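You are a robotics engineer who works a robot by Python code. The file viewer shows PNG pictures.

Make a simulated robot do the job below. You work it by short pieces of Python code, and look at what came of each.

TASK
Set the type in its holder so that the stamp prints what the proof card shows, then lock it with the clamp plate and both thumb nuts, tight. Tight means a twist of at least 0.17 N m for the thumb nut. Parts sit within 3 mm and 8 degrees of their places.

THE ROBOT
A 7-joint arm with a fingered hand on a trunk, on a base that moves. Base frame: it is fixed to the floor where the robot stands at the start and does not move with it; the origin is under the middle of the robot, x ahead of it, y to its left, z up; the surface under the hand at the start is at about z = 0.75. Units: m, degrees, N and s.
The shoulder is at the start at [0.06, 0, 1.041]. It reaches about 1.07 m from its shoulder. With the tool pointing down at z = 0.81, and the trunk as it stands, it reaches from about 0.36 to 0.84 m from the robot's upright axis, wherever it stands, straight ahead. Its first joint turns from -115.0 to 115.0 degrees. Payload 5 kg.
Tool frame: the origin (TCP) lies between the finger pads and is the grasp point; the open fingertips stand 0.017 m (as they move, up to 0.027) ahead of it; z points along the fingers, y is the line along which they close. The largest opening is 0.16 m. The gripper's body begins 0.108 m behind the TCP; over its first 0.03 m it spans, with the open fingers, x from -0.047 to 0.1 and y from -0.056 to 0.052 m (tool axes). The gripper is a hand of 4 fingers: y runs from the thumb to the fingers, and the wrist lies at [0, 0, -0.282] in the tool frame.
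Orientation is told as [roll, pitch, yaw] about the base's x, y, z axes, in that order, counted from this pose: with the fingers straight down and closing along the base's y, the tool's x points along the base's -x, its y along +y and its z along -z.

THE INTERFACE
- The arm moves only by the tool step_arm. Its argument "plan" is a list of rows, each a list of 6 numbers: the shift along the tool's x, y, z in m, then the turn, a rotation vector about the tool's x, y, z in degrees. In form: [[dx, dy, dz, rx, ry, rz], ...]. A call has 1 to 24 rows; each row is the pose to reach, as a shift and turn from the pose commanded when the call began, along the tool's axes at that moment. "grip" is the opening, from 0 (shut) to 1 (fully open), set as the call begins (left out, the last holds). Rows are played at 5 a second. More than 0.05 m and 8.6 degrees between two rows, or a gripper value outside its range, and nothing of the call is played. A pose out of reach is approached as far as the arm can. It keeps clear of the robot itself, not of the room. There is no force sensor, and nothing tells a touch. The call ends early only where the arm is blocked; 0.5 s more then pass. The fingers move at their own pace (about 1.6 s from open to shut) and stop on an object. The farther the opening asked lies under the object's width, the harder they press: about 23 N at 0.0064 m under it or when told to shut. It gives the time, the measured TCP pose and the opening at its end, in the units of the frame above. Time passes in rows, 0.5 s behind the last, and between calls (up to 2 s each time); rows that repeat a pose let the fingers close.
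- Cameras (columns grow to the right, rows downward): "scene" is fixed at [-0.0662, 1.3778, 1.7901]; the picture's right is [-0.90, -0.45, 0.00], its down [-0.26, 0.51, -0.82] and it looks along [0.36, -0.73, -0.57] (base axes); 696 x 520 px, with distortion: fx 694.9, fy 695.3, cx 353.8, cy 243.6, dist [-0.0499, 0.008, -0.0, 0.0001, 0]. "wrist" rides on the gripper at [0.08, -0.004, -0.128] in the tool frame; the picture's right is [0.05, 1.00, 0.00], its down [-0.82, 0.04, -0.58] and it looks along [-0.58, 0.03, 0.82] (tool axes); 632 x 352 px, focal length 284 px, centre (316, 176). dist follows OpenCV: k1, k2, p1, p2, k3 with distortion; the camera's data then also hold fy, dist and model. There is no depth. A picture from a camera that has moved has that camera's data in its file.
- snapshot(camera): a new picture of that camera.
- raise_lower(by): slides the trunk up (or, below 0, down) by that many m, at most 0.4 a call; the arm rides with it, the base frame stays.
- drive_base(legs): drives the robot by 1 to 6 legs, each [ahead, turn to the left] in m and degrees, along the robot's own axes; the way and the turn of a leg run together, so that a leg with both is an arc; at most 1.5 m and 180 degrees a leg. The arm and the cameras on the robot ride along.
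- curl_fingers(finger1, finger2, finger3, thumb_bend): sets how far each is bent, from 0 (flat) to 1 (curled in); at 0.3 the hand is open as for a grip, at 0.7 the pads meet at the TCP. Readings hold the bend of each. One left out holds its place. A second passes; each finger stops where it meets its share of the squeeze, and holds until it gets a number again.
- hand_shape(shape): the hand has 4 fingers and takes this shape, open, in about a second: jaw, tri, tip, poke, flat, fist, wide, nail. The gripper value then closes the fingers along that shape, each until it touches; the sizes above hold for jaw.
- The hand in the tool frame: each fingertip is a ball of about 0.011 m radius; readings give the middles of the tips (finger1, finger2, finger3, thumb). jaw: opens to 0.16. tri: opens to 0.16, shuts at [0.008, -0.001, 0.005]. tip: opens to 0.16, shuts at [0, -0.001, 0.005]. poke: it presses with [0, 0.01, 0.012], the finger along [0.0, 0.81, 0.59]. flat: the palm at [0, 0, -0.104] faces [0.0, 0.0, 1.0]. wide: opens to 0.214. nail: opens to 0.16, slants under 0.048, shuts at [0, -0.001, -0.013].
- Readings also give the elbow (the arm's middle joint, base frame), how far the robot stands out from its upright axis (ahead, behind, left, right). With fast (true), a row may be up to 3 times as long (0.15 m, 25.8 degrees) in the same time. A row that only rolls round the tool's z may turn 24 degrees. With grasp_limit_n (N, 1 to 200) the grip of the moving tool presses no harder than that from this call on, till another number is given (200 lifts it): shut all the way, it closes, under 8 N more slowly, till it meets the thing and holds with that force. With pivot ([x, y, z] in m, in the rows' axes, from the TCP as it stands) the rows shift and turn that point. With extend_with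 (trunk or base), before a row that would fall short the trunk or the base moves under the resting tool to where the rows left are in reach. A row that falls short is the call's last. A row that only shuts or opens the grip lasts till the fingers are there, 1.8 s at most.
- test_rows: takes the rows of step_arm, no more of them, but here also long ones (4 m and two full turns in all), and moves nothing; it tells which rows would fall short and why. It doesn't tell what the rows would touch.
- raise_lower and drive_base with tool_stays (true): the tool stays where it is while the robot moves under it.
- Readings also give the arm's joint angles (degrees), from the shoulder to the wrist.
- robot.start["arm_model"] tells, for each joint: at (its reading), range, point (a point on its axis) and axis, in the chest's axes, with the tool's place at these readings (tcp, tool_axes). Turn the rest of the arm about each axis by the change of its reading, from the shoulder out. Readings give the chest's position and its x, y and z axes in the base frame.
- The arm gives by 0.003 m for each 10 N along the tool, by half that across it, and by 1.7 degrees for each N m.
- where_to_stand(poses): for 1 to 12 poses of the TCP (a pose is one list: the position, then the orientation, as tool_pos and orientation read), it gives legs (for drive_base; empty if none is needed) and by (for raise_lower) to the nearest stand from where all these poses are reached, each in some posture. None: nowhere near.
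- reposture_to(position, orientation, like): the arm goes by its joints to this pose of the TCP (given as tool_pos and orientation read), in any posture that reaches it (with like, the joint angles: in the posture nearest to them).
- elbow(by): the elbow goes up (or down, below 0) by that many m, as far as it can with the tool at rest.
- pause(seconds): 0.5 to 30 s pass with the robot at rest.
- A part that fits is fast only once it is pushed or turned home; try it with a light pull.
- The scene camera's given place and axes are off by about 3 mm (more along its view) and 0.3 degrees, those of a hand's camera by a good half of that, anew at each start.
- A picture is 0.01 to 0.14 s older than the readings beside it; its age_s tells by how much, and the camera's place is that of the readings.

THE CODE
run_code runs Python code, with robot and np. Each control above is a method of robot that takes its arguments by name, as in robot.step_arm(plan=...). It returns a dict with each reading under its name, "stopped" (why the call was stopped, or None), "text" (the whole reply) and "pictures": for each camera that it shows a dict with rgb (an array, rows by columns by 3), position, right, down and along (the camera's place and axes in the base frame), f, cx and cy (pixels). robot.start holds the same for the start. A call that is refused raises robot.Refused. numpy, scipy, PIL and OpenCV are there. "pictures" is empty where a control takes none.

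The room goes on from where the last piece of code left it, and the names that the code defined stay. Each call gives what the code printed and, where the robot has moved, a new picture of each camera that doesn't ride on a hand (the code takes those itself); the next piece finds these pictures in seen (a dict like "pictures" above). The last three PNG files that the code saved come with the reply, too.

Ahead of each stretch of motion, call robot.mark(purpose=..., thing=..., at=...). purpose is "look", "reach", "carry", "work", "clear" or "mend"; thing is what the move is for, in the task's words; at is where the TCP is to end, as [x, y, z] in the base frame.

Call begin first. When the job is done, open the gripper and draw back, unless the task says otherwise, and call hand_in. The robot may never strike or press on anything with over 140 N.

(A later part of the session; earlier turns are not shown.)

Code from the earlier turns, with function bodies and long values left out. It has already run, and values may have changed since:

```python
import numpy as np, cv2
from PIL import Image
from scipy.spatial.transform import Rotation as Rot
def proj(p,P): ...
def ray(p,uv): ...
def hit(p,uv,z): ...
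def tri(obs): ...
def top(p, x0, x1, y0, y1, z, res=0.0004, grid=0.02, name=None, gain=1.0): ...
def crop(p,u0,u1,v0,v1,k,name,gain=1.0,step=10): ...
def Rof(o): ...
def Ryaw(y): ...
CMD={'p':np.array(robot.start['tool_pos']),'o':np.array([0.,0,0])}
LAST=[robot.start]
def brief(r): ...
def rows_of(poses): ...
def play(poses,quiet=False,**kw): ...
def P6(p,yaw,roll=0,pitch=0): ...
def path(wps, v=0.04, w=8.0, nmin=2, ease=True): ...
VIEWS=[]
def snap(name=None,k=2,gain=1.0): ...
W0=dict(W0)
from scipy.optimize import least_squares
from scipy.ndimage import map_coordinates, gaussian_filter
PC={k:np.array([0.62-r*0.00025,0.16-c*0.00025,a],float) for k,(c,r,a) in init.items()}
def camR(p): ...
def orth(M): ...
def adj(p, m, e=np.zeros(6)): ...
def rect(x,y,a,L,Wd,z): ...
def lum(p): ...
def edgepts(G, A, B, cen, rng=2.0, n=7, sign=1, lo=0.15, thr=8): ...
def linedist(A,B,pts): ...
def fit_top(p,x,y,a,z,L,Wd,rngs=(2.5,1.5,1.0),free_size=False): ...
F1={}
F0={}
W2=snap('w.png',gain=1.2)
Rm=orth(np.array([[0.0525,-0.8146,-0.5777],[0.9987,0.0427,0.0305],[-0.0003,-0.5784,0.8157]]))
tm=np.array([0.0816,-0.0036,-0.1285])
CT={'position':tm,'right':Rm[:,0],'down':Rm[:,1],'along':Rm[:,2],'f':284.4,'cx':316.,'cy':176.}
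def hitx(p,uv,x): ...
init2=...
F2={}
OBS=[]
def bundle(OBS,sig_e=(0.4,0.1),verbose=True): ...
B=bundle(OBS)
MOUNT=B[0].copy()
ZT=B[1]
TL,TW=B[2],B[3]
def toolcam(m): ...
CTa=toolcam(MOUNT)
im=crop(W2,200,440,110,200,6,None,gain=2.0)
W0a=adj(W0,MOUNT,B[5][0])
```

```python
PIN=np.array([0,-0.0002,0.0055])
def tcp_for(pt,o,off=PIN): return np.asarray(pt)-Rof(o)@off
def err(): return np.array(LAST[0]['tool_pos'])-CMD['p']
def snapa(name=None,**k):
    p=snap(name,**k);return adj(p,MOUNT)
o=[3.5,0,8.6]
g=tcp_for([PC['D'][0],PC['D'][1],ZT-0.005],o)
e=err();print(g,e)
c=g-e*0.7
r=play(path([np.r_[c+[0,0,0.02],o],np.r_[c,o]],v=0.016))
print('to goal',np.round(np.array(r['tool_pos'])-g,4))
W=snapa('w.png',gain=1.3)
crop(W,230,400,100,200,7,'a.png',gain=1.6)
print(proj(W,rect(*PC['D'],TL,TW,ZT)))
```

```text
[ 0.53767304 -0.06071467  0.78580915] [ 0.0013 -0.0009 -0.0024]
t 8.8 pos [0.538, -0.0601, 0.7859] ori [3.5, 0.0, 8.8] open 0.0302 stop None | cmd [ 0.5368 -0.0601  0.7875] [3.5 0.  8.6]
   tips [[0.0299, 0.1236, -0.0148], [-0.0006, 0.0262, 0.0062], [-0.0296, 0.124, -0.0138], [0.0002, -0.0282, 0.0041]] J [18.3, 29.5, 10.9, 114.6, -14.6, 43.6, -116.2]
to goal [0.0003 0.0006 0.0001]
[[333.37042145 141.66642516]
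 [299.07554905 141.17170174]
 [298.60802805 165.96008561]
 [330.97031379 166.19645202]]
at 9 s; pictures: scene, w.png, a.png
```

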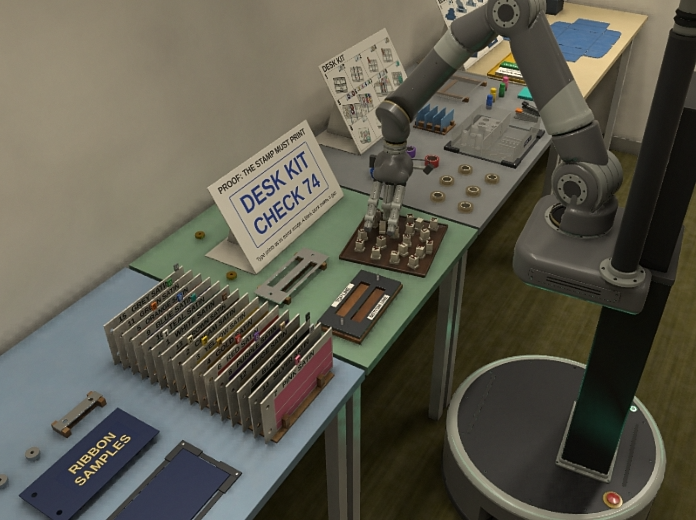

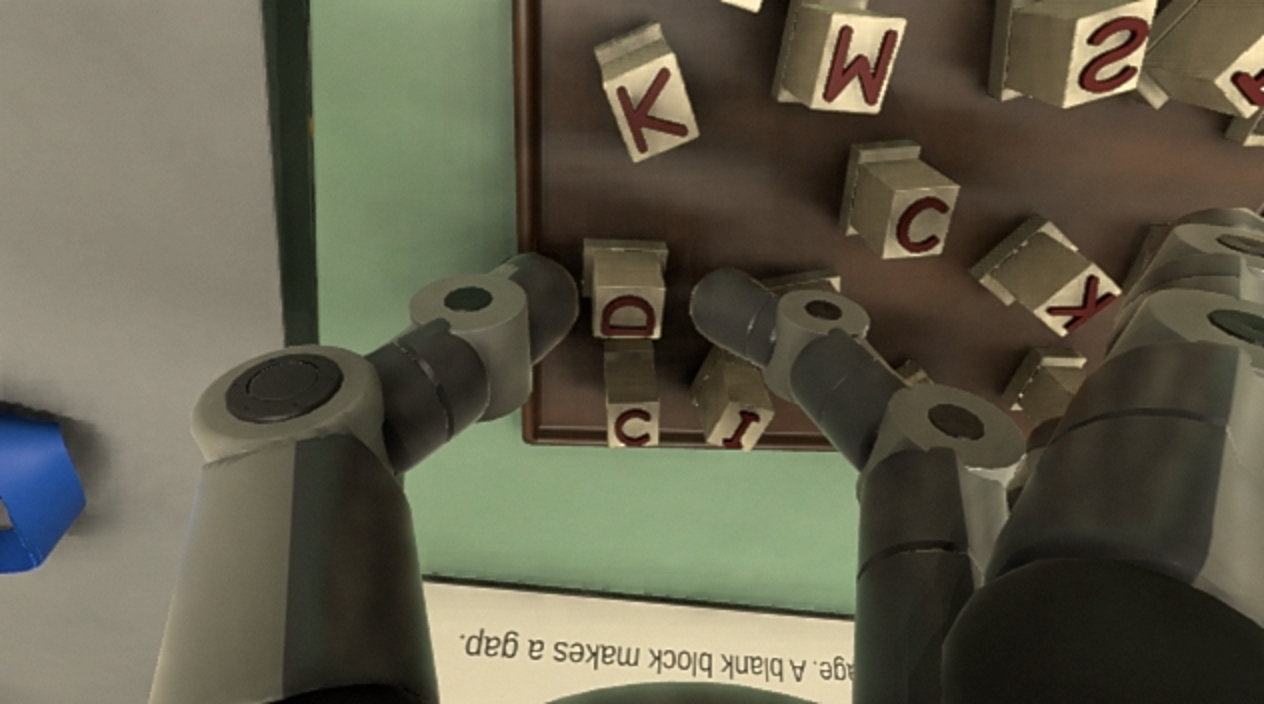

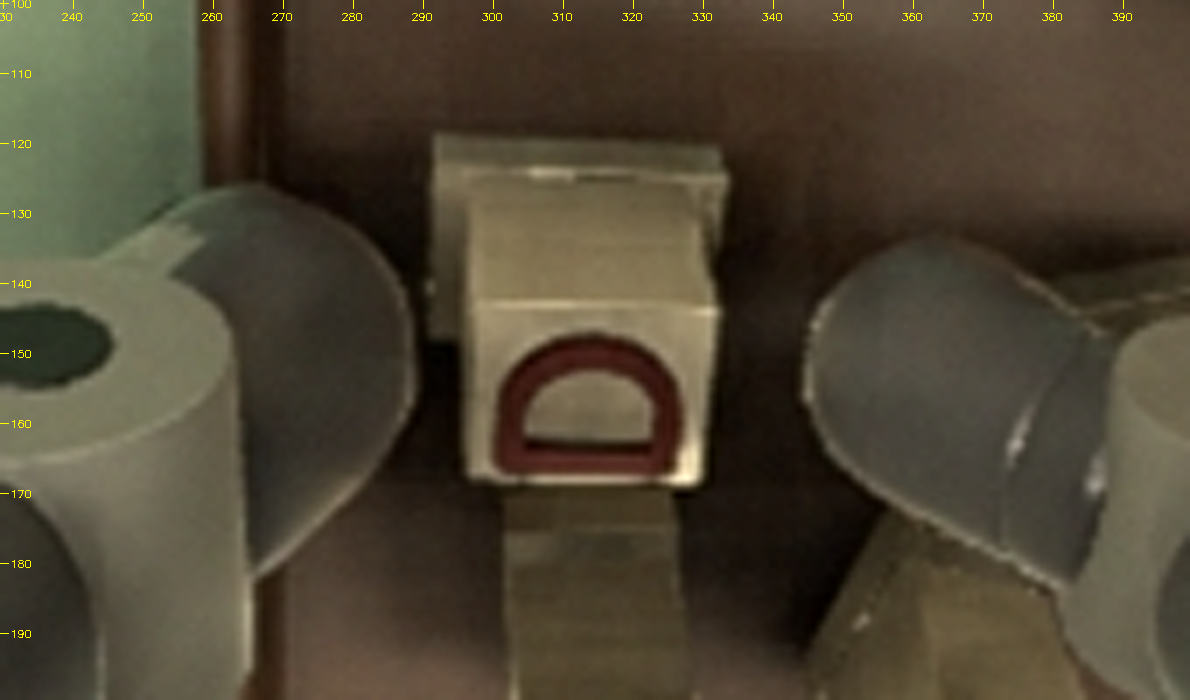

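```python
def addobs(vi,names,rngs=(3.5,1.5,1.0),z=None):
    p=adj(VIEWS[vi],MOUNT)
    for k in names:
        f=fit_top(p,*PC[k],ZT if z is None else z,TL+0.0004,TW+0.0004,rngs=rngs)
        print(k,np.round((f[0][:3]-PC[k])*[1e3,1e3,1],2),np.round(f[0][3:]*1e3,1),[len(e) for e in f[1]],round(f[2],2))
        if f[2]<0.3: OBS.append((vi,k,f[1]))
addobs(3,['D','C1','I','C2','K3','M','S','K2'])
B=bundle(OBS)
for k,v in B[4].items(): print(k,np.round(v,4).tolist())
```

```text
D [ 1.31 -0.88 -0.31] [18.4 16.2] [5, 7, 7, 7] 0.25
C1 [ 1.25 -0.75 -0.16] [17.8 15.5] [7, 7, 7, 3] 0.14
I [ 1.41 -0.68 -0.36] [18.1 15.5] [7, 4, 7, 2] 0.11
C2 [ 1.22 -0.48  0.04] [18.2 15.6] [7, 6, 6, 7] 0.19
K3 [ 0.71 -1.09  0.15] [18.  15.6] [7, 0, 7, 0] 0.15
M [ 1.19 -0.45 -0.14] [17.8 15.5] [7, 7, 7, 7] 0.13
S [ 1.2  -0.25  0.45] [17.9 15.6] [6, 4, 7, 7] 0.11
K2 [ 1.3  -0.41 -0.03] [18.1 15.5] [7, 7, 0, 7] 0.1
mount [-0.89  1.18  1.66 -0.28  0.21  0.05] [0.46 1.2  1.62 0.08 0.08 0.11] z,L,W,bias [7.8469e+02 1.7660e+01 1.5210e+01 3.1000e-01] [1.98 0.06 0.06 0.03] rms 0.4718113878339645
0 [ 0.07 -0.07  0.13 -0.   -0.03 -0.04]
1 [-0.04 -0.02 -0.05 -0.01 -0.02 -0.  ]
2 [ 0.54 -0.31  0.22  0.02  0.07  0.03]
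3 [-0.56  0.4  -0.3   0.   -0.06  0.03]
4 [0.5059, 0.1098, 197.33]
7 [0.4262, -0.0177, 50.8145]
B1 [0.5391, -0.0048, 110.3492]
B2 [0.4578, -0.0578, 86.2817]
C1 [0.5772, -0.0512, 11.7801]
C2 [0.5009, 0.0048, 15.8622]
D [0.5381, -0.0607, 98.2069]
E1 [0.5702, 0.0534, 234.6256]
E2 [0.3973, 0.0253, -73.338]
F [0.4099, 0.0555, 3.0637]
H [0.4088, 0.1008, -15.1225]
I [0.5732, -0.018, -8.0429]
K1 [0.5559, 0.0983, 185.9804]
K2 [0.514, 0.061, 156.5536]
K3 [0.4307, -0.1032, 33.2758]
M [0.4712, -0.0258, 7.4261]
S [0.4587, 0.0266, 27.2633]
T [0.4528, 0.0643, -21.0148]
Y [0.4566, 0.1051, 191.7719]
at 9 s; pictures: none, as the robot has not moved
```

```python
MOUNT=(MOUNT+B[0])/2;TL,TW=0.0178,0.0153
for k,v in B[4].items():
    if k!='K3': PC[k]=v.copy()
OBS=[o_ for o_ in OBS if o_[1]!='K3']
def rel(p):
    Rt=Rof(p['ori']);return np.round(Rt.T@(p['position']-p['tool_pos']),4),np.round(Rot.from_matrix(Rm.T@Rt.T@orth(camR(p))).as_rotvec(degrees=True),2)
for p in VIEWS: print(rel(p))
c=CMD['p']+Rof(CMD['o'])@np.array([-0.0005,-0.001,0])
r=play([np.r_[c,CMD['o']]]*3,grip=0.0,grasp_limit_n=8)
W=snapa();a=crop(W,250,380,100,190,5,None,gain=1.6)
print(r['text'])
Image.fromarray(a).save('a.png')
```

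```text
(array([ 0.0816, -0.0032, -0.1281]), array([0., 0., 0.]))
(array([ 0.0815, -0.0044, -0.1289]), array([ 0.19, -0.05,  0.03]))
(array([ 0.0819, -0.0034, -0.1287]), array([ 0.02,  0.14, -0.01]))
(array([ 0.0797, -0.0035, -0.1279]), array([ 0.16, -0.11,  0.06]))
t 9.9 pos [0.5377, -0.0599, 0.7862] ori [3.5, 0.0, 8.7] open 0.0144 stop None | cmd [ 0.5374 -0.061   0.7874] [3.5 0.  8.6]
   tips [[0.0291, 0.1226, -0.0137], [0.0011, 0.0166, 0.0054], [-0.0297, 0.1226, -0.0126], [-0.0001, -0.0212, 0.0035]] J [18.4, 29.4, 10.9, 114.7, -14.6, 43.5, -116.2]
t: 9.9
tool_pos: [0.5377, -0.0599, 0.7862]
orientation: [3.5, 0.0, 8.7]
opening: 0.0144
shape: tip
bend: [0.02, 0.67, 0.02, 0.66]
fingertips: [[0.0291, 0.1226, -0.0137], [0.0011, 0.0166, 0.0054], [-0.0297, 0.1226, -0.0126], [-0.0001, -0.0212, 0.0035]]
joint angles: [18.4, 29.4, 10.9, 114.7, -14.6, 43.5, -116.2]
elbow: [0.2736, -0.0632, 1.3607]
joints allow a turn about the tool's z of: [360.0, -90.0]
trunk travel left (down, up): [-0.65, 0.34]
robot x, y, heading: [0.0004, -0.0013, 0.1]
stands out: [0.598, 0.302, 0.345, 0.345]
chest position: [-0.0004, -0.0012, 1.0406]
chest axes: [[1.0, 0.0, -0.0001], [0.0, 1.0, 0.0], [0.0001, 0.0, 1.0]]
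at 10 s; pictures: scene, a.png
```

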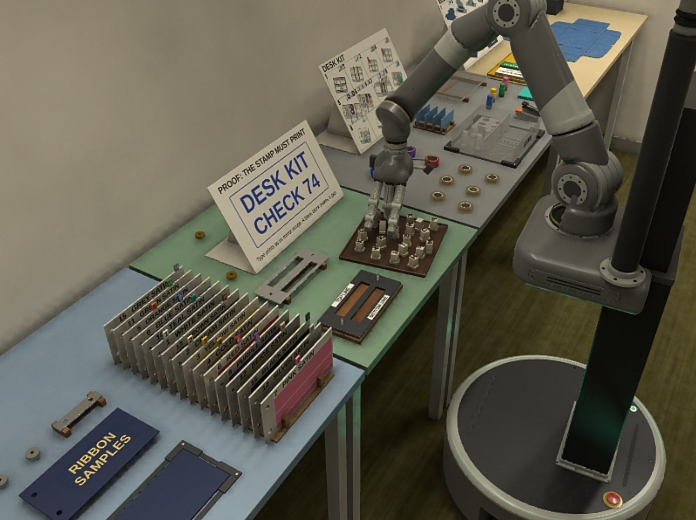

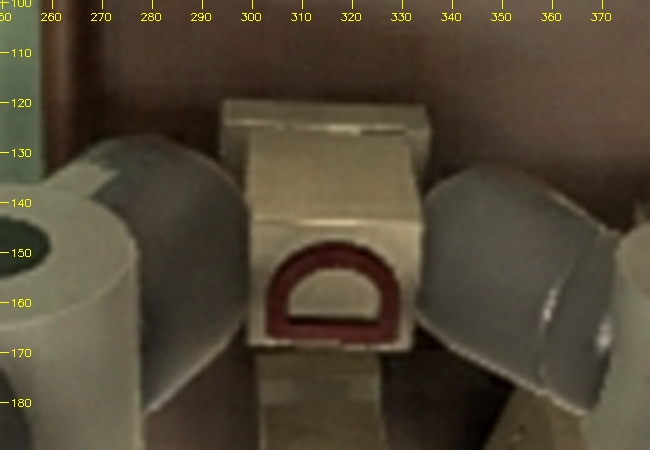

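```python
p0=CMD['p'].copy();o0=CMD['o'].copy()
robot.mark(purpose='carry',thing='type D',at=[0.479,0.235,0.795])
pl=path([np.r_[p0+[0,0,0.03],o0],np.r_[p0+[-0.005,0.03,0.06],3.5,0,-3],np.r_[0.483,0.205,0.845,3.5,0,-82],np.r_[0.479,0.238,0.822,3.5,0,-91.45]],v=0.035)
print(len(pl))
r=play(pl)
W=snapa('w.png',gain=1.2);print(rel(VIEWS[-1]))
crop(W,230,400,40,200,7,'a.png',gain=1.4)
top(W,0.39,0.54,0.16,0.33,0.77,res=0.00015,name='b.png',gain=1.3,grid=0.01)
```

```text
16
t 13.7 pos [0.4789, 0.2386, 0.8204] ori [3.5, -0.1, -91.2] open 0.0146 stop None | cmd [0.479 0.238 0.822] [  3.5   0.  -91.4]
   tips [[0.0295, 0.1031, 0.0021], [0.0011, 0.0166, 0.0054], [-0.0304, 0.103, 0.0014], [0.0005, -0.02, 0.0044]] J [-33.0, 23.2, -2.5, 117.7, -12.6, 42.2, 22.3]
(array([ 0.0819, -0.0054, -0.128 ]), array([-0.  , -0.08, -0.1 ]))
at 14 s; pictures: scene, w.png, a.png, b.png
```

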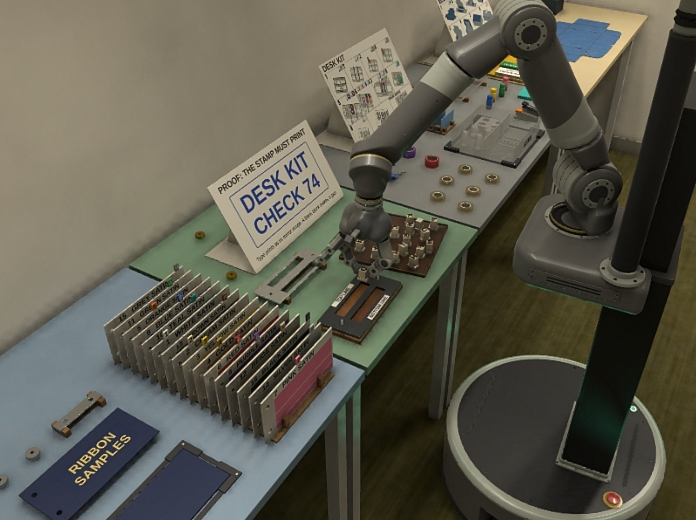

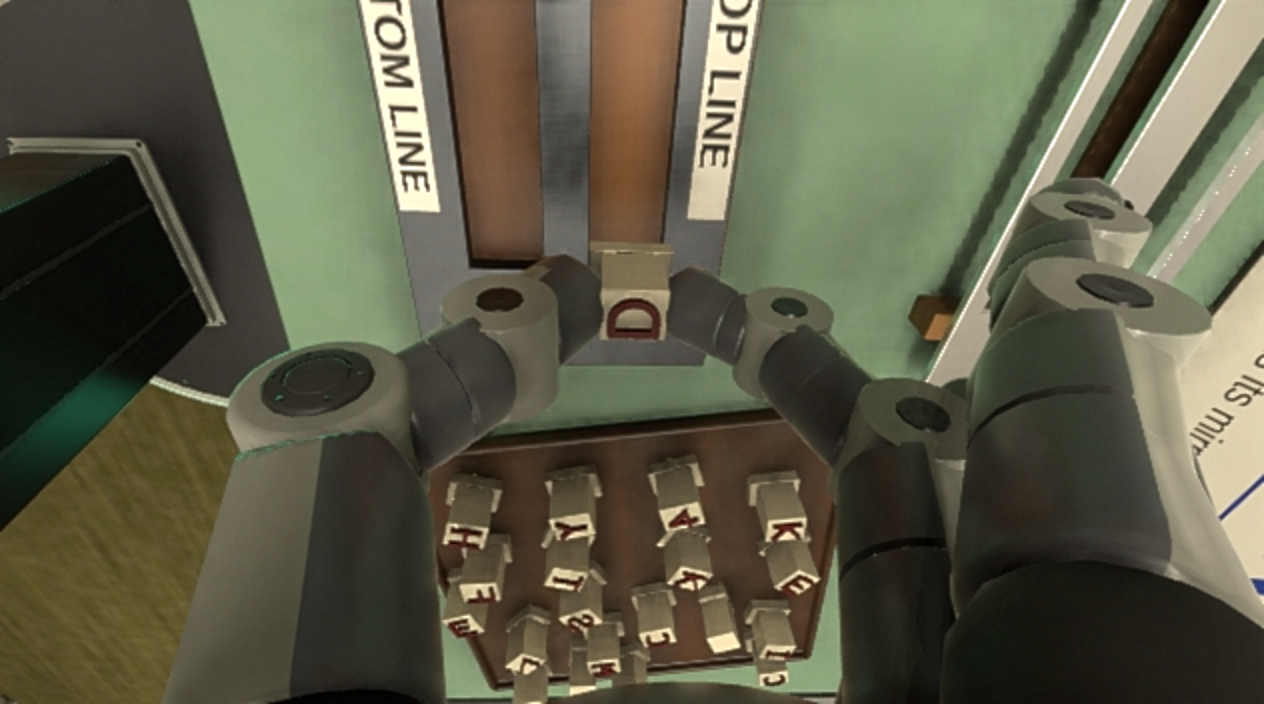

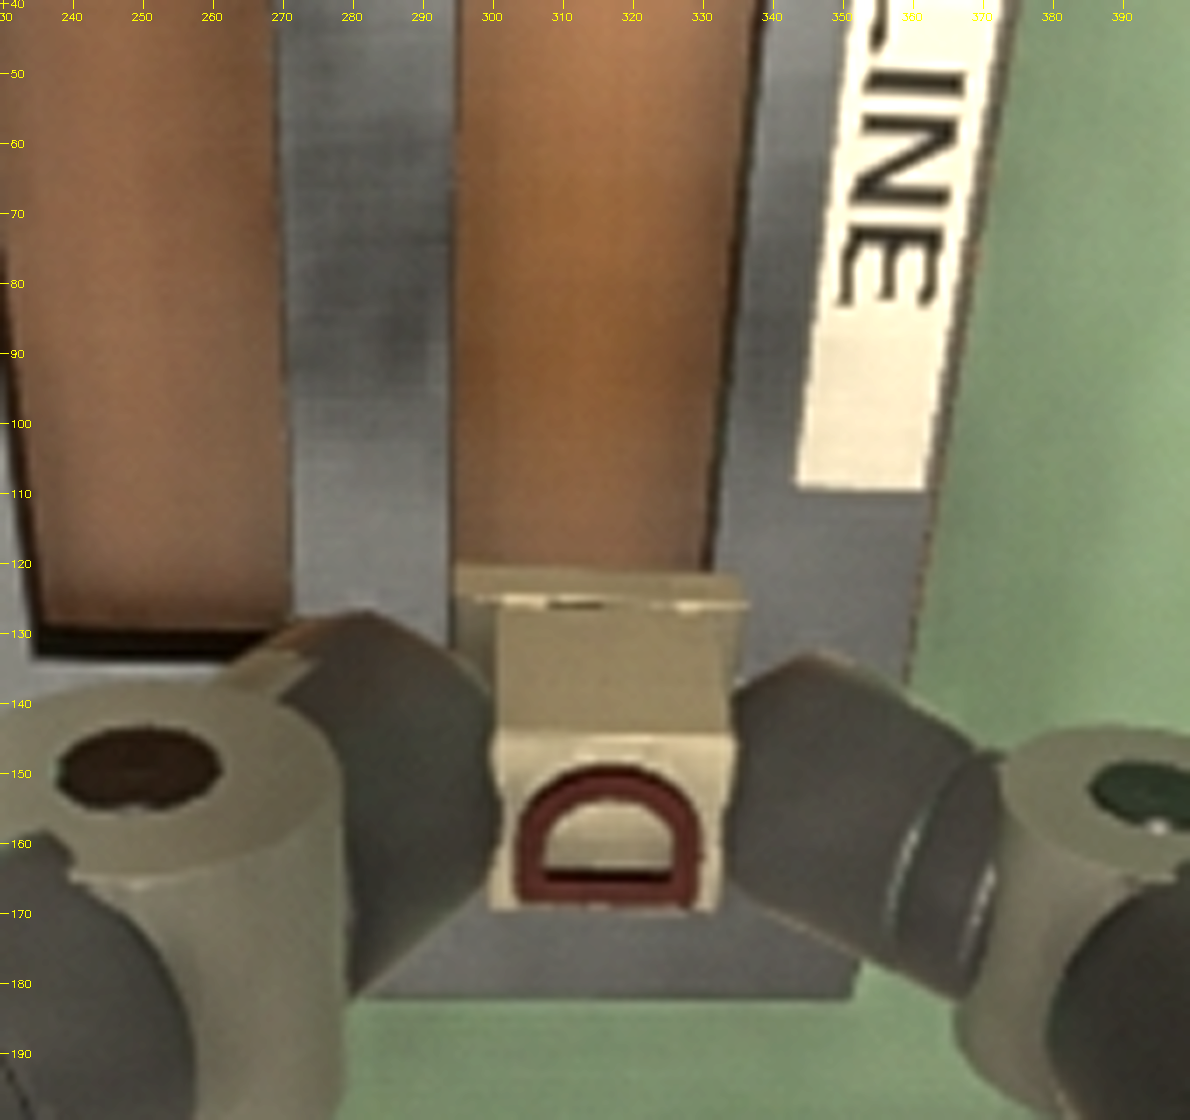

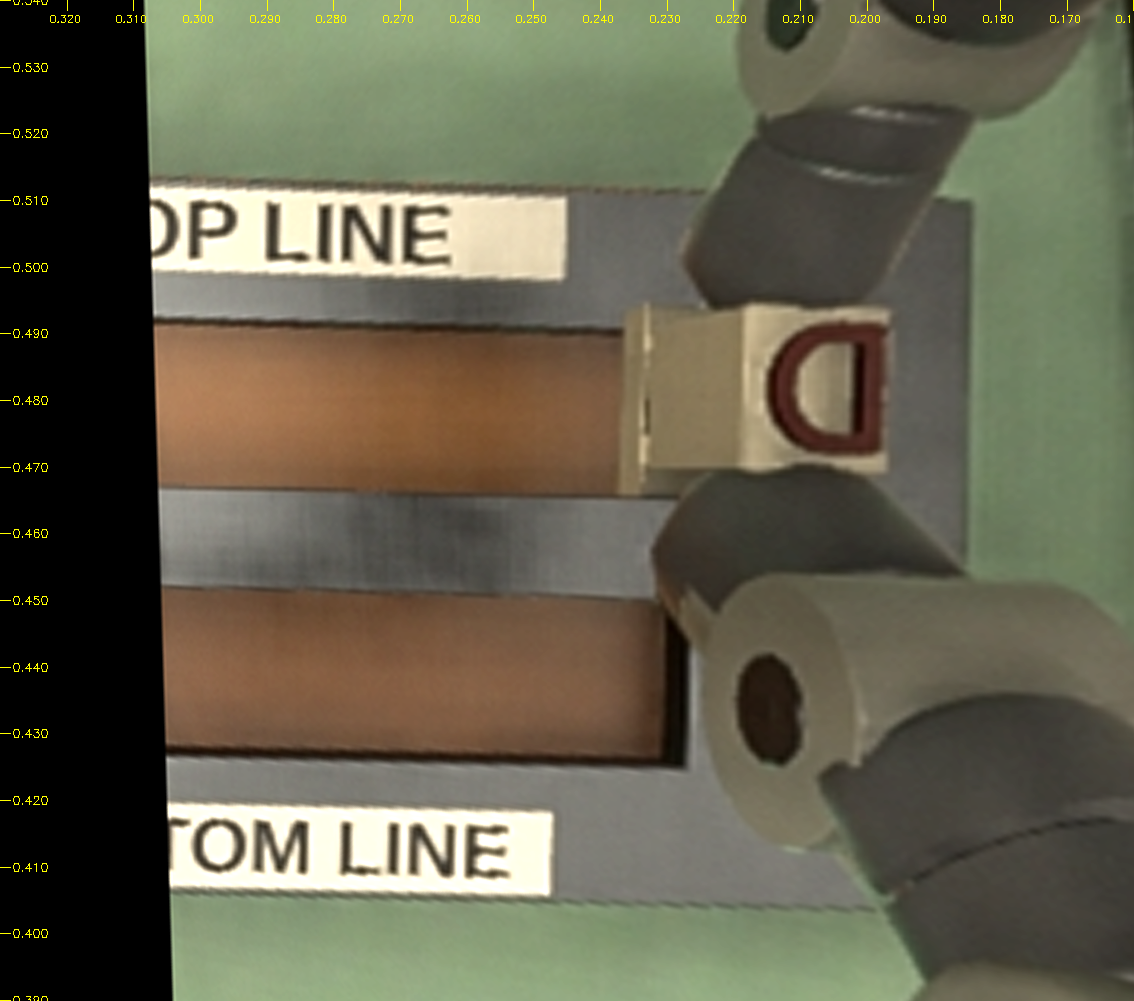

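```python
print(LAST[0]['bend'])
def fused(p,m=None,wc=0.45):
    # camera pose from the mean of the picture's own data and the tool reading
    Rt=Rof(p['ori']);pos2=p['tool_pos']+Rt@np.array([0.0813,-0.004,-0.1283]);R2=Rt@Rm@Rot.from_rotvec([0.07,-0.02,0],degrees=True).as_matrix()
    Rc=orth(camR(p)*wc+R2*(1-wc));q=dict(p);q.update(position=p['position']*wc+pos2*(1-wc),right=Rc[:,0],down=Rc[:,1],along=Rc[:,2])
    return adj(q,MOUNT if m is None else m)
def col(p):
    if 'C' not in p: p['C']=[gaussian_filter(np.sqrt(p['rgb'][...,i].astype(float)+4)*16,0.5) for i in range(3)]
    return p['C']
def search(p,uv,nn,rng,thr=5,pref=0.06):
    C=col(p);ss=np.arange(-rng,rng+1e-6,0.1);q=uv[:,None,:]+ss[None,:,None]*nn[:,None,:];g=0
    for G in C:
        a=q-0.5*nn[:,None,:];b=q+0.5*nn[:,None,:]
        g=g+(map_coordinates(G,[a[...,1],a[...,0]],order=3,prefilter=False,mode='nearest')-map_coordinates(G,[b[...,1],b[...,0]],order=3,prefilter=False,mode='nearest'))**2
    g=np.sqrt(g/3);pk=np.zeros_like(g,bool);pk[:,1:-1]=(g[:,1:-1]>=g[:,:-2])&(g[:,1:-1]>g[:,2:])
    sc=np.where(pk,g/(1+pref*ss**2*(4/rng)**2),0);i=sc.argmax(1);k=np.arange(len(uv))
    ok=(sc[k,i]>0)&(g[k,i]>thr)&(uv[:,0]>3)&(uv[:,0]<628)&(uv[:,1]>3)&(uv[:,1]<348)
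    return q[k,i],ok
def boxhit(o,P,lo,hi,eps=1.5e-4):
    d=P-o;d=np.where(np.abs(d)<1e-12,1e-12,d);t1=(lo+eps-o)/d;t2=(hi-eps-o)/d
    tn=np.minimum(t1,t2).max(1);tf=np.maximum(t1,t2).min(1);return (tn<tf)&(tn<1)&(tf>0)
# piece frame: x = up of the letter (length), y = along the line, z up, origin at the middle of the top
DIM=np.array([18.,15.4,30.,24.,16.,6.])
def piece_pts(D):
    L,Wd,H,FL,FW,FH=np.asarray(D)*1e-3;P=[];T=[]
    def seg(a,b,n):
        a=np.array(a);b=np.array(b)
        for f in np.linspace(0.14,0.86,n): P.append(a+(b-a)*f);T.append((b-a)/np.linalg.norm(b-a))
    for s in (1,-1):
        seg([-L/2,s*Wd/2,0],[L/2,s*Wd/2,0],9);seg([s*L/2,-Wd/2,0],[s*L/2,Wd/2,0],7)
        seg([-FL/2,s*FW/2,-H],[FL/2,s*FW/2,-H],11);seg([s*FL/2,-FW/2,-H],[s*FL/2,FW/2,-H],6);seg([s*FL/2,-FW/2,FH-H],[s*FL/2,FW/2,FH-H],8)
        for t in (1,-1):
            seg([s*L/2,t*Wd/2,0],[s*L/2,t*Wd/2,FH-H],8);seg([s*FL/2,t*FW/2,-H],[s*FL/2,t*FW/2,FH-H],3)
            seg([t*(L/2+0.0003),s*FW/2,FH-H],[t*FL/2,s*FW/2,FH-H],2)
    return np.array(P),np.array(T)
def piece_boxes(D):
    L,Wd,H,FL,FW,FH=np.asarray(D)*1e-3
    return [(np.array([-L/2,-Wd/2,FH-H-0.001]),np.array([L/2,Wd/2,0])),(np.array([-FL/2,-FW/2,-H]),np.array([FL/2,FW/2,FH-H])),(np.array([-0.007,-0.006,-0.001]),np.array([0.007,0.006,0.002]))]
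def Rp(v): return Rot.from_euler('xyz',v,degrees=True).as_matrix()
def occl(cam,Pw,others=(),caps=()):
    o=cam['position'];hid=np.zeros(len(Pw),bool)
    for (t,R,boxes) in others:
        for lo,hi in boxes: hid|=boxhit(R.T@(o-t),(Pw-t)@R,lo,hi)
    for c,rad in caps:
        d=Pw-o;n=np.linalg.norm(d,axis=1);d=d/n[:,None];s=d@(c-o);dd=np.linalg.norm(c-o-d*s[:,None],axis=1)
        hid|=(dd<rad)&(s-np.sqrt(np.maximum(rad**2-dd**2,0))<n+0.002)
    return hid
def finger_balls(p):
    Rt=Rof(p['ori']);out=[]
    for tip,rad,d1,d2 in ((p['tips'][1],0.0108,[0,0.020,-0.017],[0,0.034,-0.058]),(p['tips'][3],0.0132,[0,-0.010,-0.021],[0,-0.033,-0.057])):
        for f in np.linspace(0,1,4): out.append((p['tool_pos']+Rt@(tip+f*np.array(d1)),rad+0.004*f*f))
        for f in np.linspace(0.25,1,5): out.append((p['tool_pos']+Rt@(tip+np.array(d1)*(1-f)+f*np.array(d2)),rad+0.005))
    return out
def measure(cam,Pw,Tw,hid,rng,thr=5):
    uv=proj(cam,Pw);t=proj(cam,Pw+Tw*1e-4)-uv;ln=np.linalg.norm(t,axis=1);t/=ln[:,None]+1e-12;nn=np.stack([-t[:,1],t[:,0]],1)
    q,ok=search(cam,uv,nn,rng,thr);ok&=~hid
    return q,nn,ok
def rob(d): return np.sign(d)*np.sqrt(np.log1p(d*d))
def overlay(cam,sets,box,k,name=None,gain=1.4):
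    im=crop(cam,*box,k,None,gain=gain)
    for uv,c in sets:
        for u,v in uv: cv2.circle(im,(int((u-box[0]+.5)*k),int((v-box[2]+.5)*k)),2,c,-1)
    if name: Image.fromarray(im).save(name)
    return im
for p in VIEWS: col(p)
items=[(2,'D'),(2,'C2'),(2,'K2'),(2,'B1'),(2,'K1'),(3,'D'),(3,'C2'),(3,'K2'),(3,'M'),(3,'S'),(3,'C1')]
cams={v:fused(VIEWS[v]) for v in (2,3)}
x=np.r_[DIM,np.concatenate([[PC[k][0]*1e3,PC[k][1]*1e3,PC[k][2]] for v,k in items])]
for rng in (3,2,1.5,1.2):
    M=[];P,T=piece_pts(x[:6])
    for i,(v,k) in enumerate(items):
        q=x[6+3*i:9+3*i];t=np.array([q[0]/1e3,q[1]/1e3,ZT]);R=Rp([0,0,q[2]])
        oth=[(t,R,piece_boxes(x[:6]))]+[(np.r_[PC[j][:2],ZT],Rp([0,0,PC[j][2]]),piece_boxes(x[:6]+1)) for j in PC if j!=k]
        Pw=t+P@R.T;M.append(measure(cams[v],Pw,T@R.T,occl(cams[v],Pw,oth,finger_balls(VIEWS[v])),rng))
    def res(x):
        P,T=piece_pts(x[:6]);out=[]
        for i,(v,k) in enumerate(items):
            q=x[6+3*i:9+3*i];qq,nn,ok=M[i];uv=proj(cams[v],np.array([q[0]/1e3,q[1]/1e3,ZT])+P@Rp([0,0,q[2]]).T)
            out.append(rob(((uv-qq)*nn).sum(1)[ok]/0.4))
        return np.concatenate(out)
    r_=least_squares(res,x);x=r_.x;print(np.round(x[:6],2),np.sqrt(np.mean(r_.fun**2)))
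P,T=piece_pts(x[:6]);sets=[]
for i,(v,k) in enumerate(items):
    if v==3:
        q=x[6+3*i:9+3*i];uv=proj(cams[v],np.array([q[0]/1e3,q[1]/1e3,ZT])+P@Rp([0,0,q[2]]).T);sets+=[(uv[M[i][2]],(0,255,255))]
overlay(cams[3],sets,(280,580,0,180),5,'a.png');DIMfit=x[:6].copy()
```

```text
[0.18, 0.67, 0.18, 0.66]
[17.94 15.6  28.26 24.06 16.21  6.29] 0.7878052268151305
[17.94 15.6  28.28 24.07 16.18  6.37] 0.6668647200400726
[17.95 15.6  28.29 24.07 16.19  6.35] 0.6452752005733663
[17.94 15.61 28.29 24.07 16.18  6.36] 0.6217122612106283
at 14 s; pictures: a.png
```

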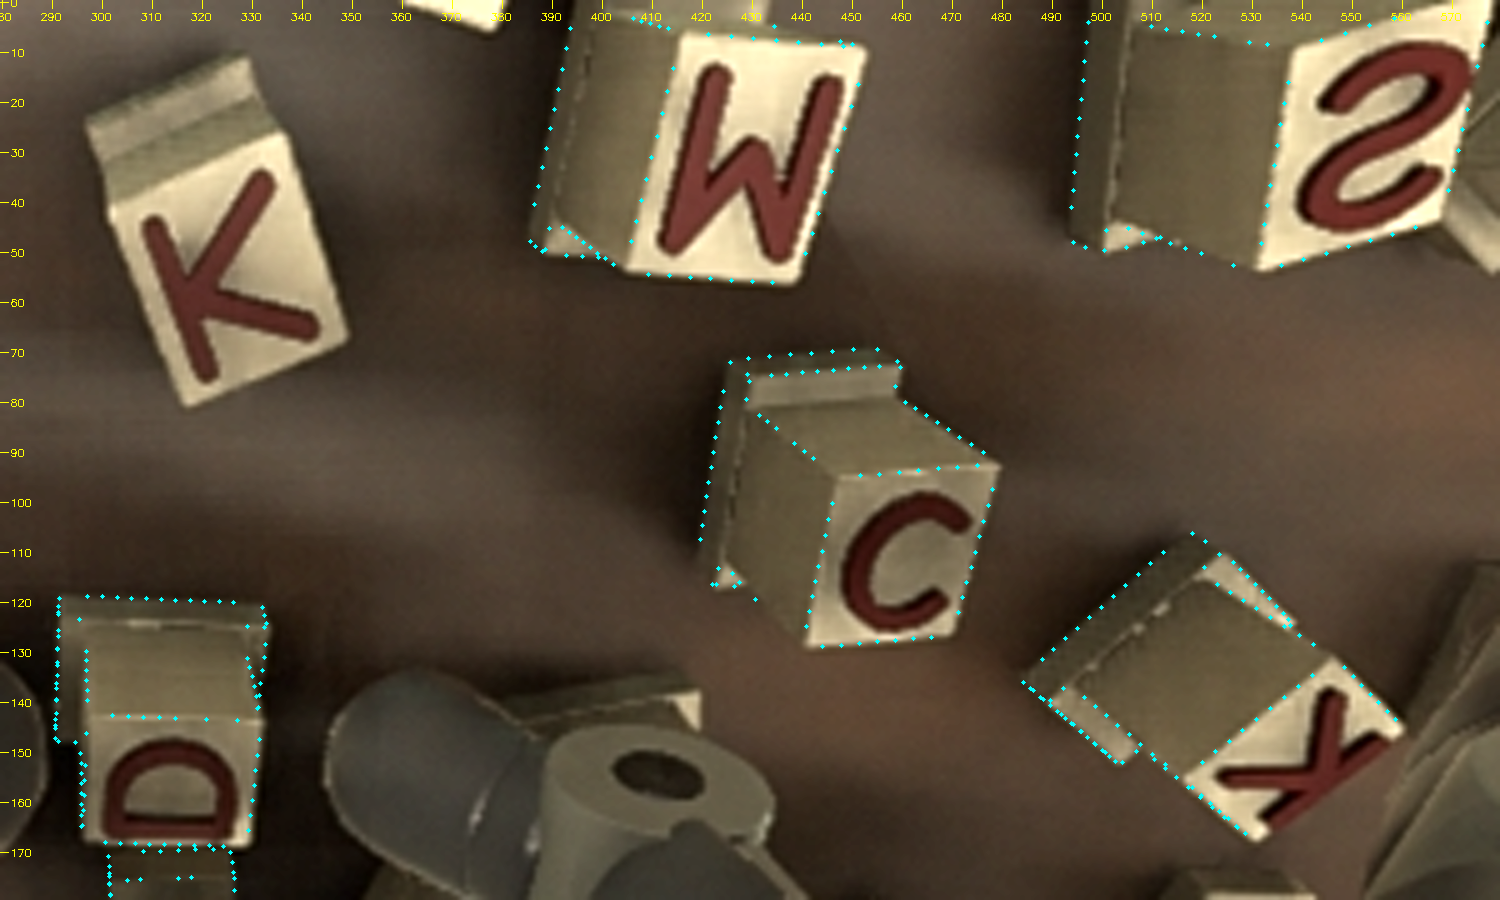

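```python
DIM=np.array([17.95,15.55,28.2,24.03,16.1,6.3])
# holder: x,y (mm), angle, z, slot length, slot width, pitch, outer length, outer width
HO=np.array([459.7,292.6,-1.4,771.,130.5,25.,40.,214.,106.])
def holder_pts(h):
    SL,SW,PT,OL,OW=np.asarray(h[4:9])*1e-3;P=[];T=[]
    def seg(a,b,n,lo=0.04):
        a=np.array(a);b=np.array(b)
        for f in np.linspace(lo,1-lo,n): P.append(a+(b-a)*f);T.append((b-a)/np.linalg.norm(b-a))
    for s in (1,-1):
        for t in (1,-1):
            seg([s*PT/2+t*SW/2,-SL/2,0],[s*PT/2+t*SW/2,SL/2,0],30);seg([s*PT/2-SW/2,t*SL/2,0],[s*PT/2+SW/2,t*SL/2,0],12,0.1)
        seg([-OW/2,s*OL/2,0],[OW/2,s*OL/2,0],30)
    R=Rp([0,0,h[2]]);return np.array([h[0],h[1],h[3]])*1e-3+np.array(P)@R.T,np.array(T)@R.T
def search_chroma(p,uv,nn,rng):
    return search(p,uv,nn,rng)
def held_guess(p,ztop=0.001):
    Rt=Rof(p['ori']);return p['tool_pos']+Rt@np.array([0,0,ztop]),p['ori'][2]+90
def fit_piece(cam,t0,a0,sig=(3,3,0.5,3,4,5),rngs=(4,2.5,1.5,1.2),others=(),caps=(),rp0=(0,0)):
    x0=np.r_[np.asarray(t0)*1e3,rp0[0],rp0[1],a0];x=x0.copy();P,T=piece_pts(DIM)
    for rng in rngs:
        t=x[:3]*1e-3;R=Rp(x[3:]);Pw=t+P@R.T
        q,nn,ok=measure(cam,Pw,T@R.T,occl(cam,Pw,[(t,R,piece_boxes(DIM))]+list(others),caps),rng)
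        sc=0.4 if rng<2 else 0.8
        def res(x):
            uv=proj(cam,x[:3]*1e-3+P@Rp(x[3:]).T)
            return np.r_[rob(((uv-q)*nn).sum(1)[ok]/sc)*0.7,(x-x0)/np.array(sig)]
        r=least_squares(res,x);x=r.x
    uv=proj(cam,x[:3]*1e-3+P@Rp(x[3:]).T);d=((uv-q)*nn).sum(1)[ok]
    return dict(t=x[:3]*1e-3,e=x[3:],uv=uv[ok],n=int(ok.sum()),med=float(np.median(np.abs(d))) if len(d) else 9,foot=x[:3]*1e-3+Rp(x[3:])@np.array([0,0,-DIM[2]*1e-3]),sd=np.sqrt(np.diag(np.linalg.inv(r.jac.T@r.jac))))
def show(f): return 'top %s foot %s e %s n %d med %.2f'%(np.round(f['t']*1e3,1),np.round(f['foot']*1e3,1),np.round(f['e'],1),f['n'],f['med'])
for vi in (4,5):
    cam=fused(VIEWS[vi]);t0,a0=held_guess(VIEWS[vi])
    f=fit_piece(cam,t0,a0,caps=finger_balls(VIEWS[vi]));print(vi,show(f),np.round(f['sd'],2),cam['tool_pos'])
hidD=[(f['t'],Rp(f['e']),piece_boxes(DIM+2))]
cams={0:fused(VIEWS[0]),5:fused(VIEWS[5])};h=HO.copy()
for rng in (2.5,1.5,1.2):
    P,T=holder_pts(h);M={v:measure(c,P,T,occl(c,P,hidD,[(a,b+0.003) for a,b in finger_balls(VIEWS[v])]),rng*(1 if v else 0.6)) for v,c in cams.items()}
    def res(h):
        P,T=holder_pts(h);return np.concatenate([rob(((proj(c,P)-M[v][0])*M[v][1]).sum(1)[M[v][2]]/0.4) for v,c in cams.items()])
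    r_=least_squares(res,h);h=r_.x;print(np.round(h,2),np.sqrt(np.mean(r_.fun**2)))
P,T=holder_pts(h)
overlay(cams[5],[(proj(cams[5],P)[M[5][2]],(0,255,255)),(f['uv'],(255,0,255))],(200,400,0,200),6,'a.png')
overlay(cams[0],[(proj(cams[0],P)[M[0][2]],(0,255,255))],(230,400,0,90),8,'b.png')
```

```text
4 top [537.9 -59.9 785.4] foot [538.1 -59.6 757.2] e [-0.6 -0.5 99.6] n 63 med 0.23 [0.26 0.16 0.43 0.38 0.51 0.71] [ 0.5377 -0.0599  0.7862]
5 top [478.8 238.3 819. ] foot [477.6 238.1 790.9] e [-0.6  2.5 -3.6] n 51 med 0.29 [0.22 0.28 0.46 0.37 0.7  0.79] [0.4789 0.2386 0.8204]
Traceback (most recent call last):
  File "code16", line 38, in <module>
    P,T=holder_pts(h);M={v:measure(c,P,T,occl(c,P,hidD,[(a,b+0.003) for a,b in finger_balls(VIEWS[v])]),rng*(1 if v else 0.6)) for v,c in cams.items()}
                                                                               ~~~~~~~~~~~~^^^^^^^^^^
  File "code15", line 51, in finger_balls
    for tip,rad,d1,d2 in ((p['tips'][1],0.0108,[0,0.020,-0.017],[0,0.034,-0.058]),(p['tips'][3],0.0132,[0,-0.010,-0.021],[0,-0.033,-0.057])):
                           ~^^^^^^^^
KeyError: 'tips'
at 14 s; pictures: none, as the robot has not moved
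```

```python
VIEWS[0]['tips']=np.array(robot.start['fingertips'])
cams={0:fused(VIEWS[0]),5:fused(VIEWS[5])};h=HO.copy()
for rng in (2.5,1.5,1.2):
    P,T=holder_pts(h);M={v:measure(c,P,T,occl(c,P,hidD,[(a,b+0.003) for a,b in finger_balls(VIEWS[v])]),rng*(1 if v else 0.6)) for v,c in cams.items()}
    def res(h):
        P,T=holder_pts(h);return np.concatenate([rob(((proj(c,P)-M[v][0])*M[v][1]).sum(1)[M[v][2]]/0.4) for v,c in cams.items()])
    r_=least_squares(res,h);h=r_.x;print(np.round(h,2),np.sqrt(np.mean(r_.fun**2)))
P,T=holder_pts(h)
overlay(cams[5],[(proj(cams[5],P)[M[5][2]],(0,255,255)),(f['uv'],(255,0,255))],(200,400,0,200),6,'a.png')
overlay(cams[0],[(proj(cams[0],P)[M[0][2]],(0,255,255))],(230,400,0,90),8,'b.png')
overlay(cams[5],[(f['uv'],(255,0,255))],(285,345,110,180),14,'c.png')
```

```text
[459.97 292.08  -1.34 766.09 133.01  26.28  40.82 214.03 139.33] 0.6852638839683781
[ 4.59970e+02  2.92070e+02 -1.34000e+00  7.65940e+02  1.33070e+02
  2.63200e+01  4.08400e+01  2.13910e+02 -1.55392e+03] 0.4534311914680273
[ 4.59990e+02  2.92080e+02 -1.39000e+00  7.65830e+02  1.33100e+02
  2.63500e+01  4.08500e+01  2.14000e+02 -9.37615e+03] 0.494796285949565
at 14 s; pictures: a.png, b.png, c.png
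```

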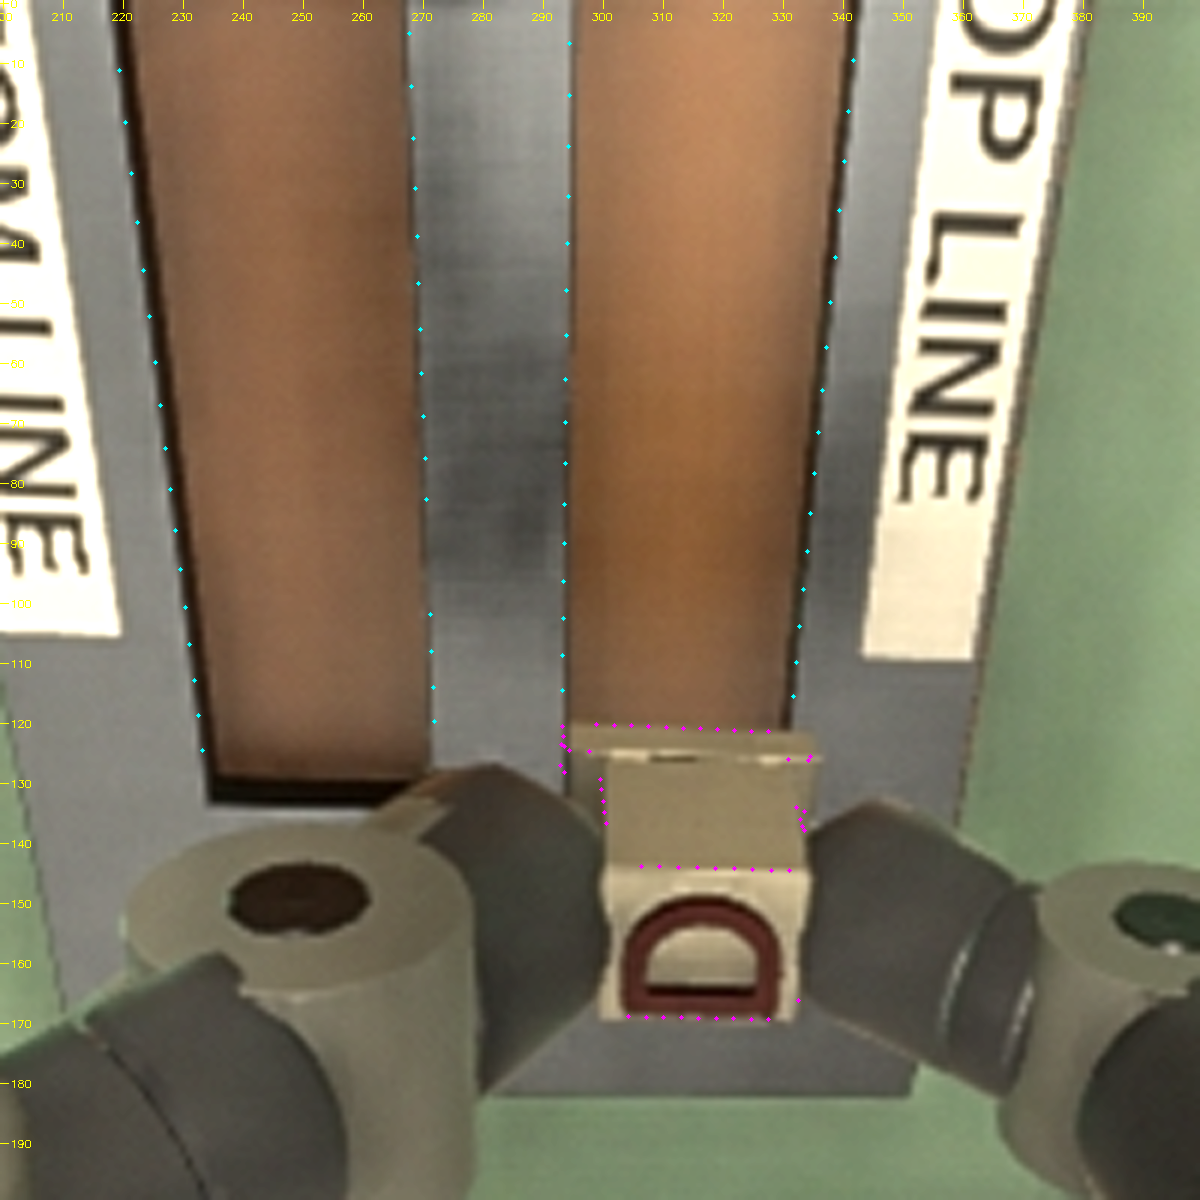

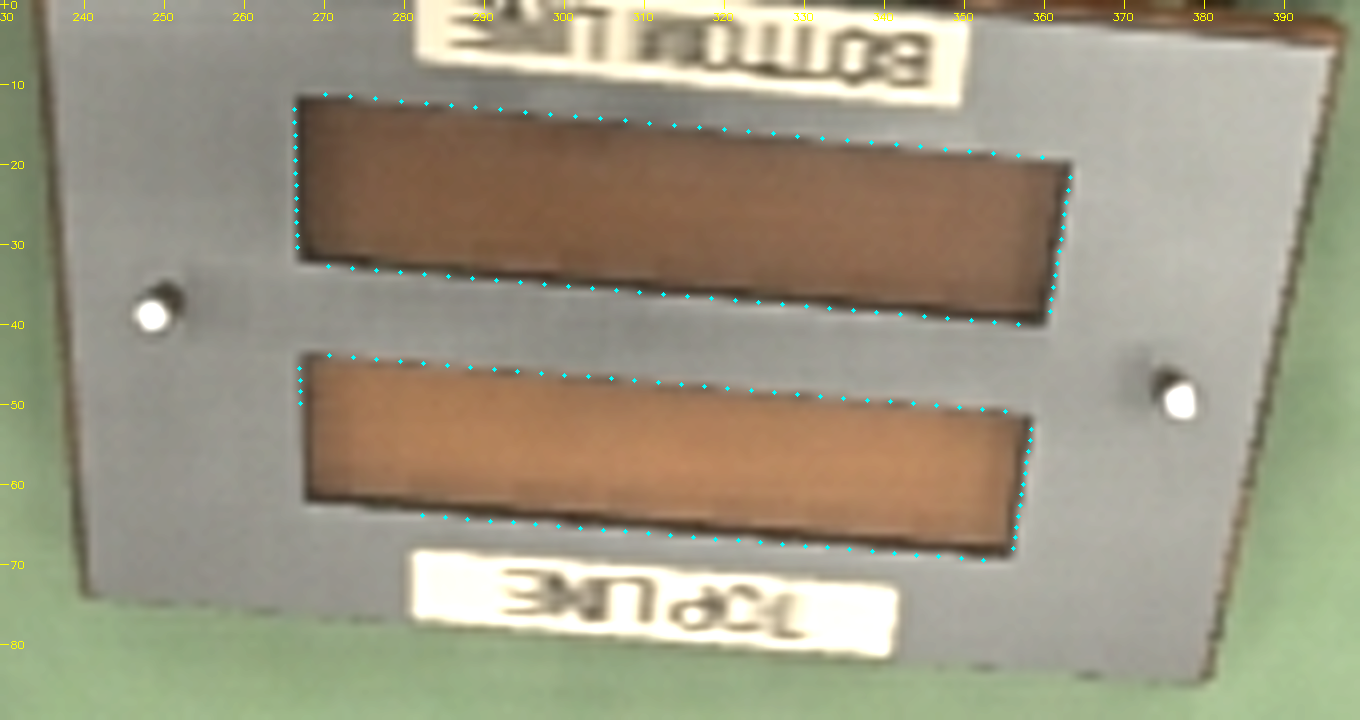

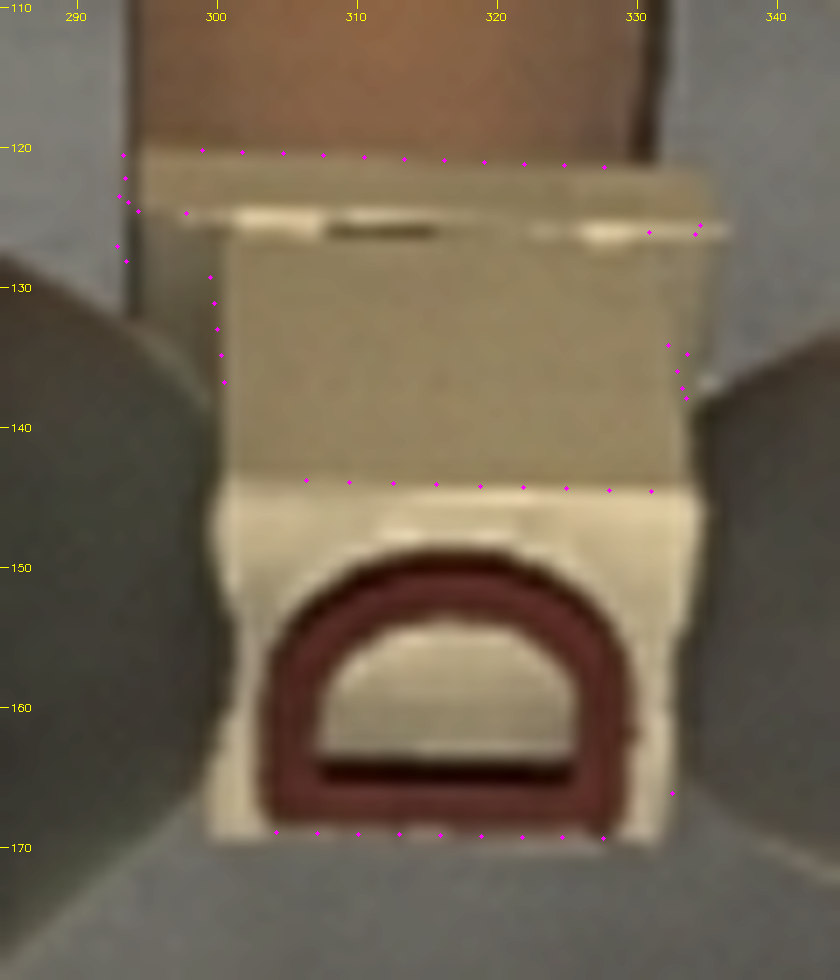

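```python
def rel_to_cam(cam,f):
    Rc=camR(cam);return Rc.T@(f['t']-cam['position']),Rc.T@Rp(f['e'])
def from_cam(cam,H):
    Rc=camR(cam);return cam['position']+Rc@H[0],Rot.from_matrix(Rc@H[1]).as_euler('xyz',degrees=True)
for vi in (3,4):
    cam=adj(VIEWS[3],MOUNT);cam['rgb']=VIEWS[vi]['rgb'];cam['C']=col(VIEWS[vi])
    for k in ('C2','M','K3','K2'):
        f=fit_piece(cam,np.r_[PC[k][:2],ZT],PC[k][2],sig=(3,3,0.01,0.01,0.01,5));print(vi,k,show(f))
cam4=fused(VIEWS[4]);t0,a0=held_guess(VIEWS[4]);f4=fit_piece(cam4,t0,a0,caps=finger_balls(VIEWS[4]));HELD=rel_to_cam(cam4,f4)
def refit_held(vi,H,others=()):
    cam=fused(VIEWS[vi]);t,e=from_cam(cam,H)
    return fit_piece(cam,t,e[2],sig=(0.25,0.4,0.3,1.0,0.4,0.6),rngs=(1.6,1.0),caps=finger_balls(VIEWS[vi]),rp0=e[:2],others=others),t,e
f5,t,e=refit_held(5,HELD);print(np.round(t*1e3,1),np.round(e,1));print(show(f5))
a=overlay(cam4,[(f4['uv'],(255,0,255))],(285,345,110,180),11);b=overlay(fused(VIEWS[5]),[(f5['uv'],(255,0,255))],(285,345,110,180),11)
Image.fromarray(np.hstack([a,b])).save('a.png')
```

```text
3 C2 top [501.7   4.3 785.3] foot [501.7   4.3 757.1] e [ 0.  -0.  15.6] n 86 med 0.20
3 M top [471.9 -26.3 785.3] foot [471.9 -26.3 757.1] e [-0.   0.   7.3] n 65 med 0.18
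3 K3 top [487.2 -67.  785.3] foot [487.2 -67.  757.1] e [ 0.   0.  33.3] n 40 med 0.21
3 K2 top [514.6  60.3 785.3] foot [514.6  60.3 757.1] e [  0.  -0. 156.] n 96 med 0.19
4 C2 top [502.1   3.8 785.3] foot [502.1   3.8 757.1] e [ 0.  -0.  15.1] n 81 med 0.20
4 M top [472.5 -26.7 785.3] foot [472.5 -26.7 757.1] e [-0.   0.   6.9] n 66 med 0.20
4 K3 top [486.4 -68.1 785.3] foot [486.4 -68.1 757.1] e [-0.  -0.  32.7] n 35 med 0.09
4 K2 top [515.   59.6 785.3] foot [515.   59.6 757.1] e [  0.   -0.  156.2] n 91 med 0.11
[478.1 239.3 819.8] [-0.8 -0.5 -0.2]
top [478.1 238.9 819.9] foot [478.2 238.6 791.7] e [-0.5 -0.2 -0.3] n 43 med 0.29
at 14 s; pictures: a.png
```

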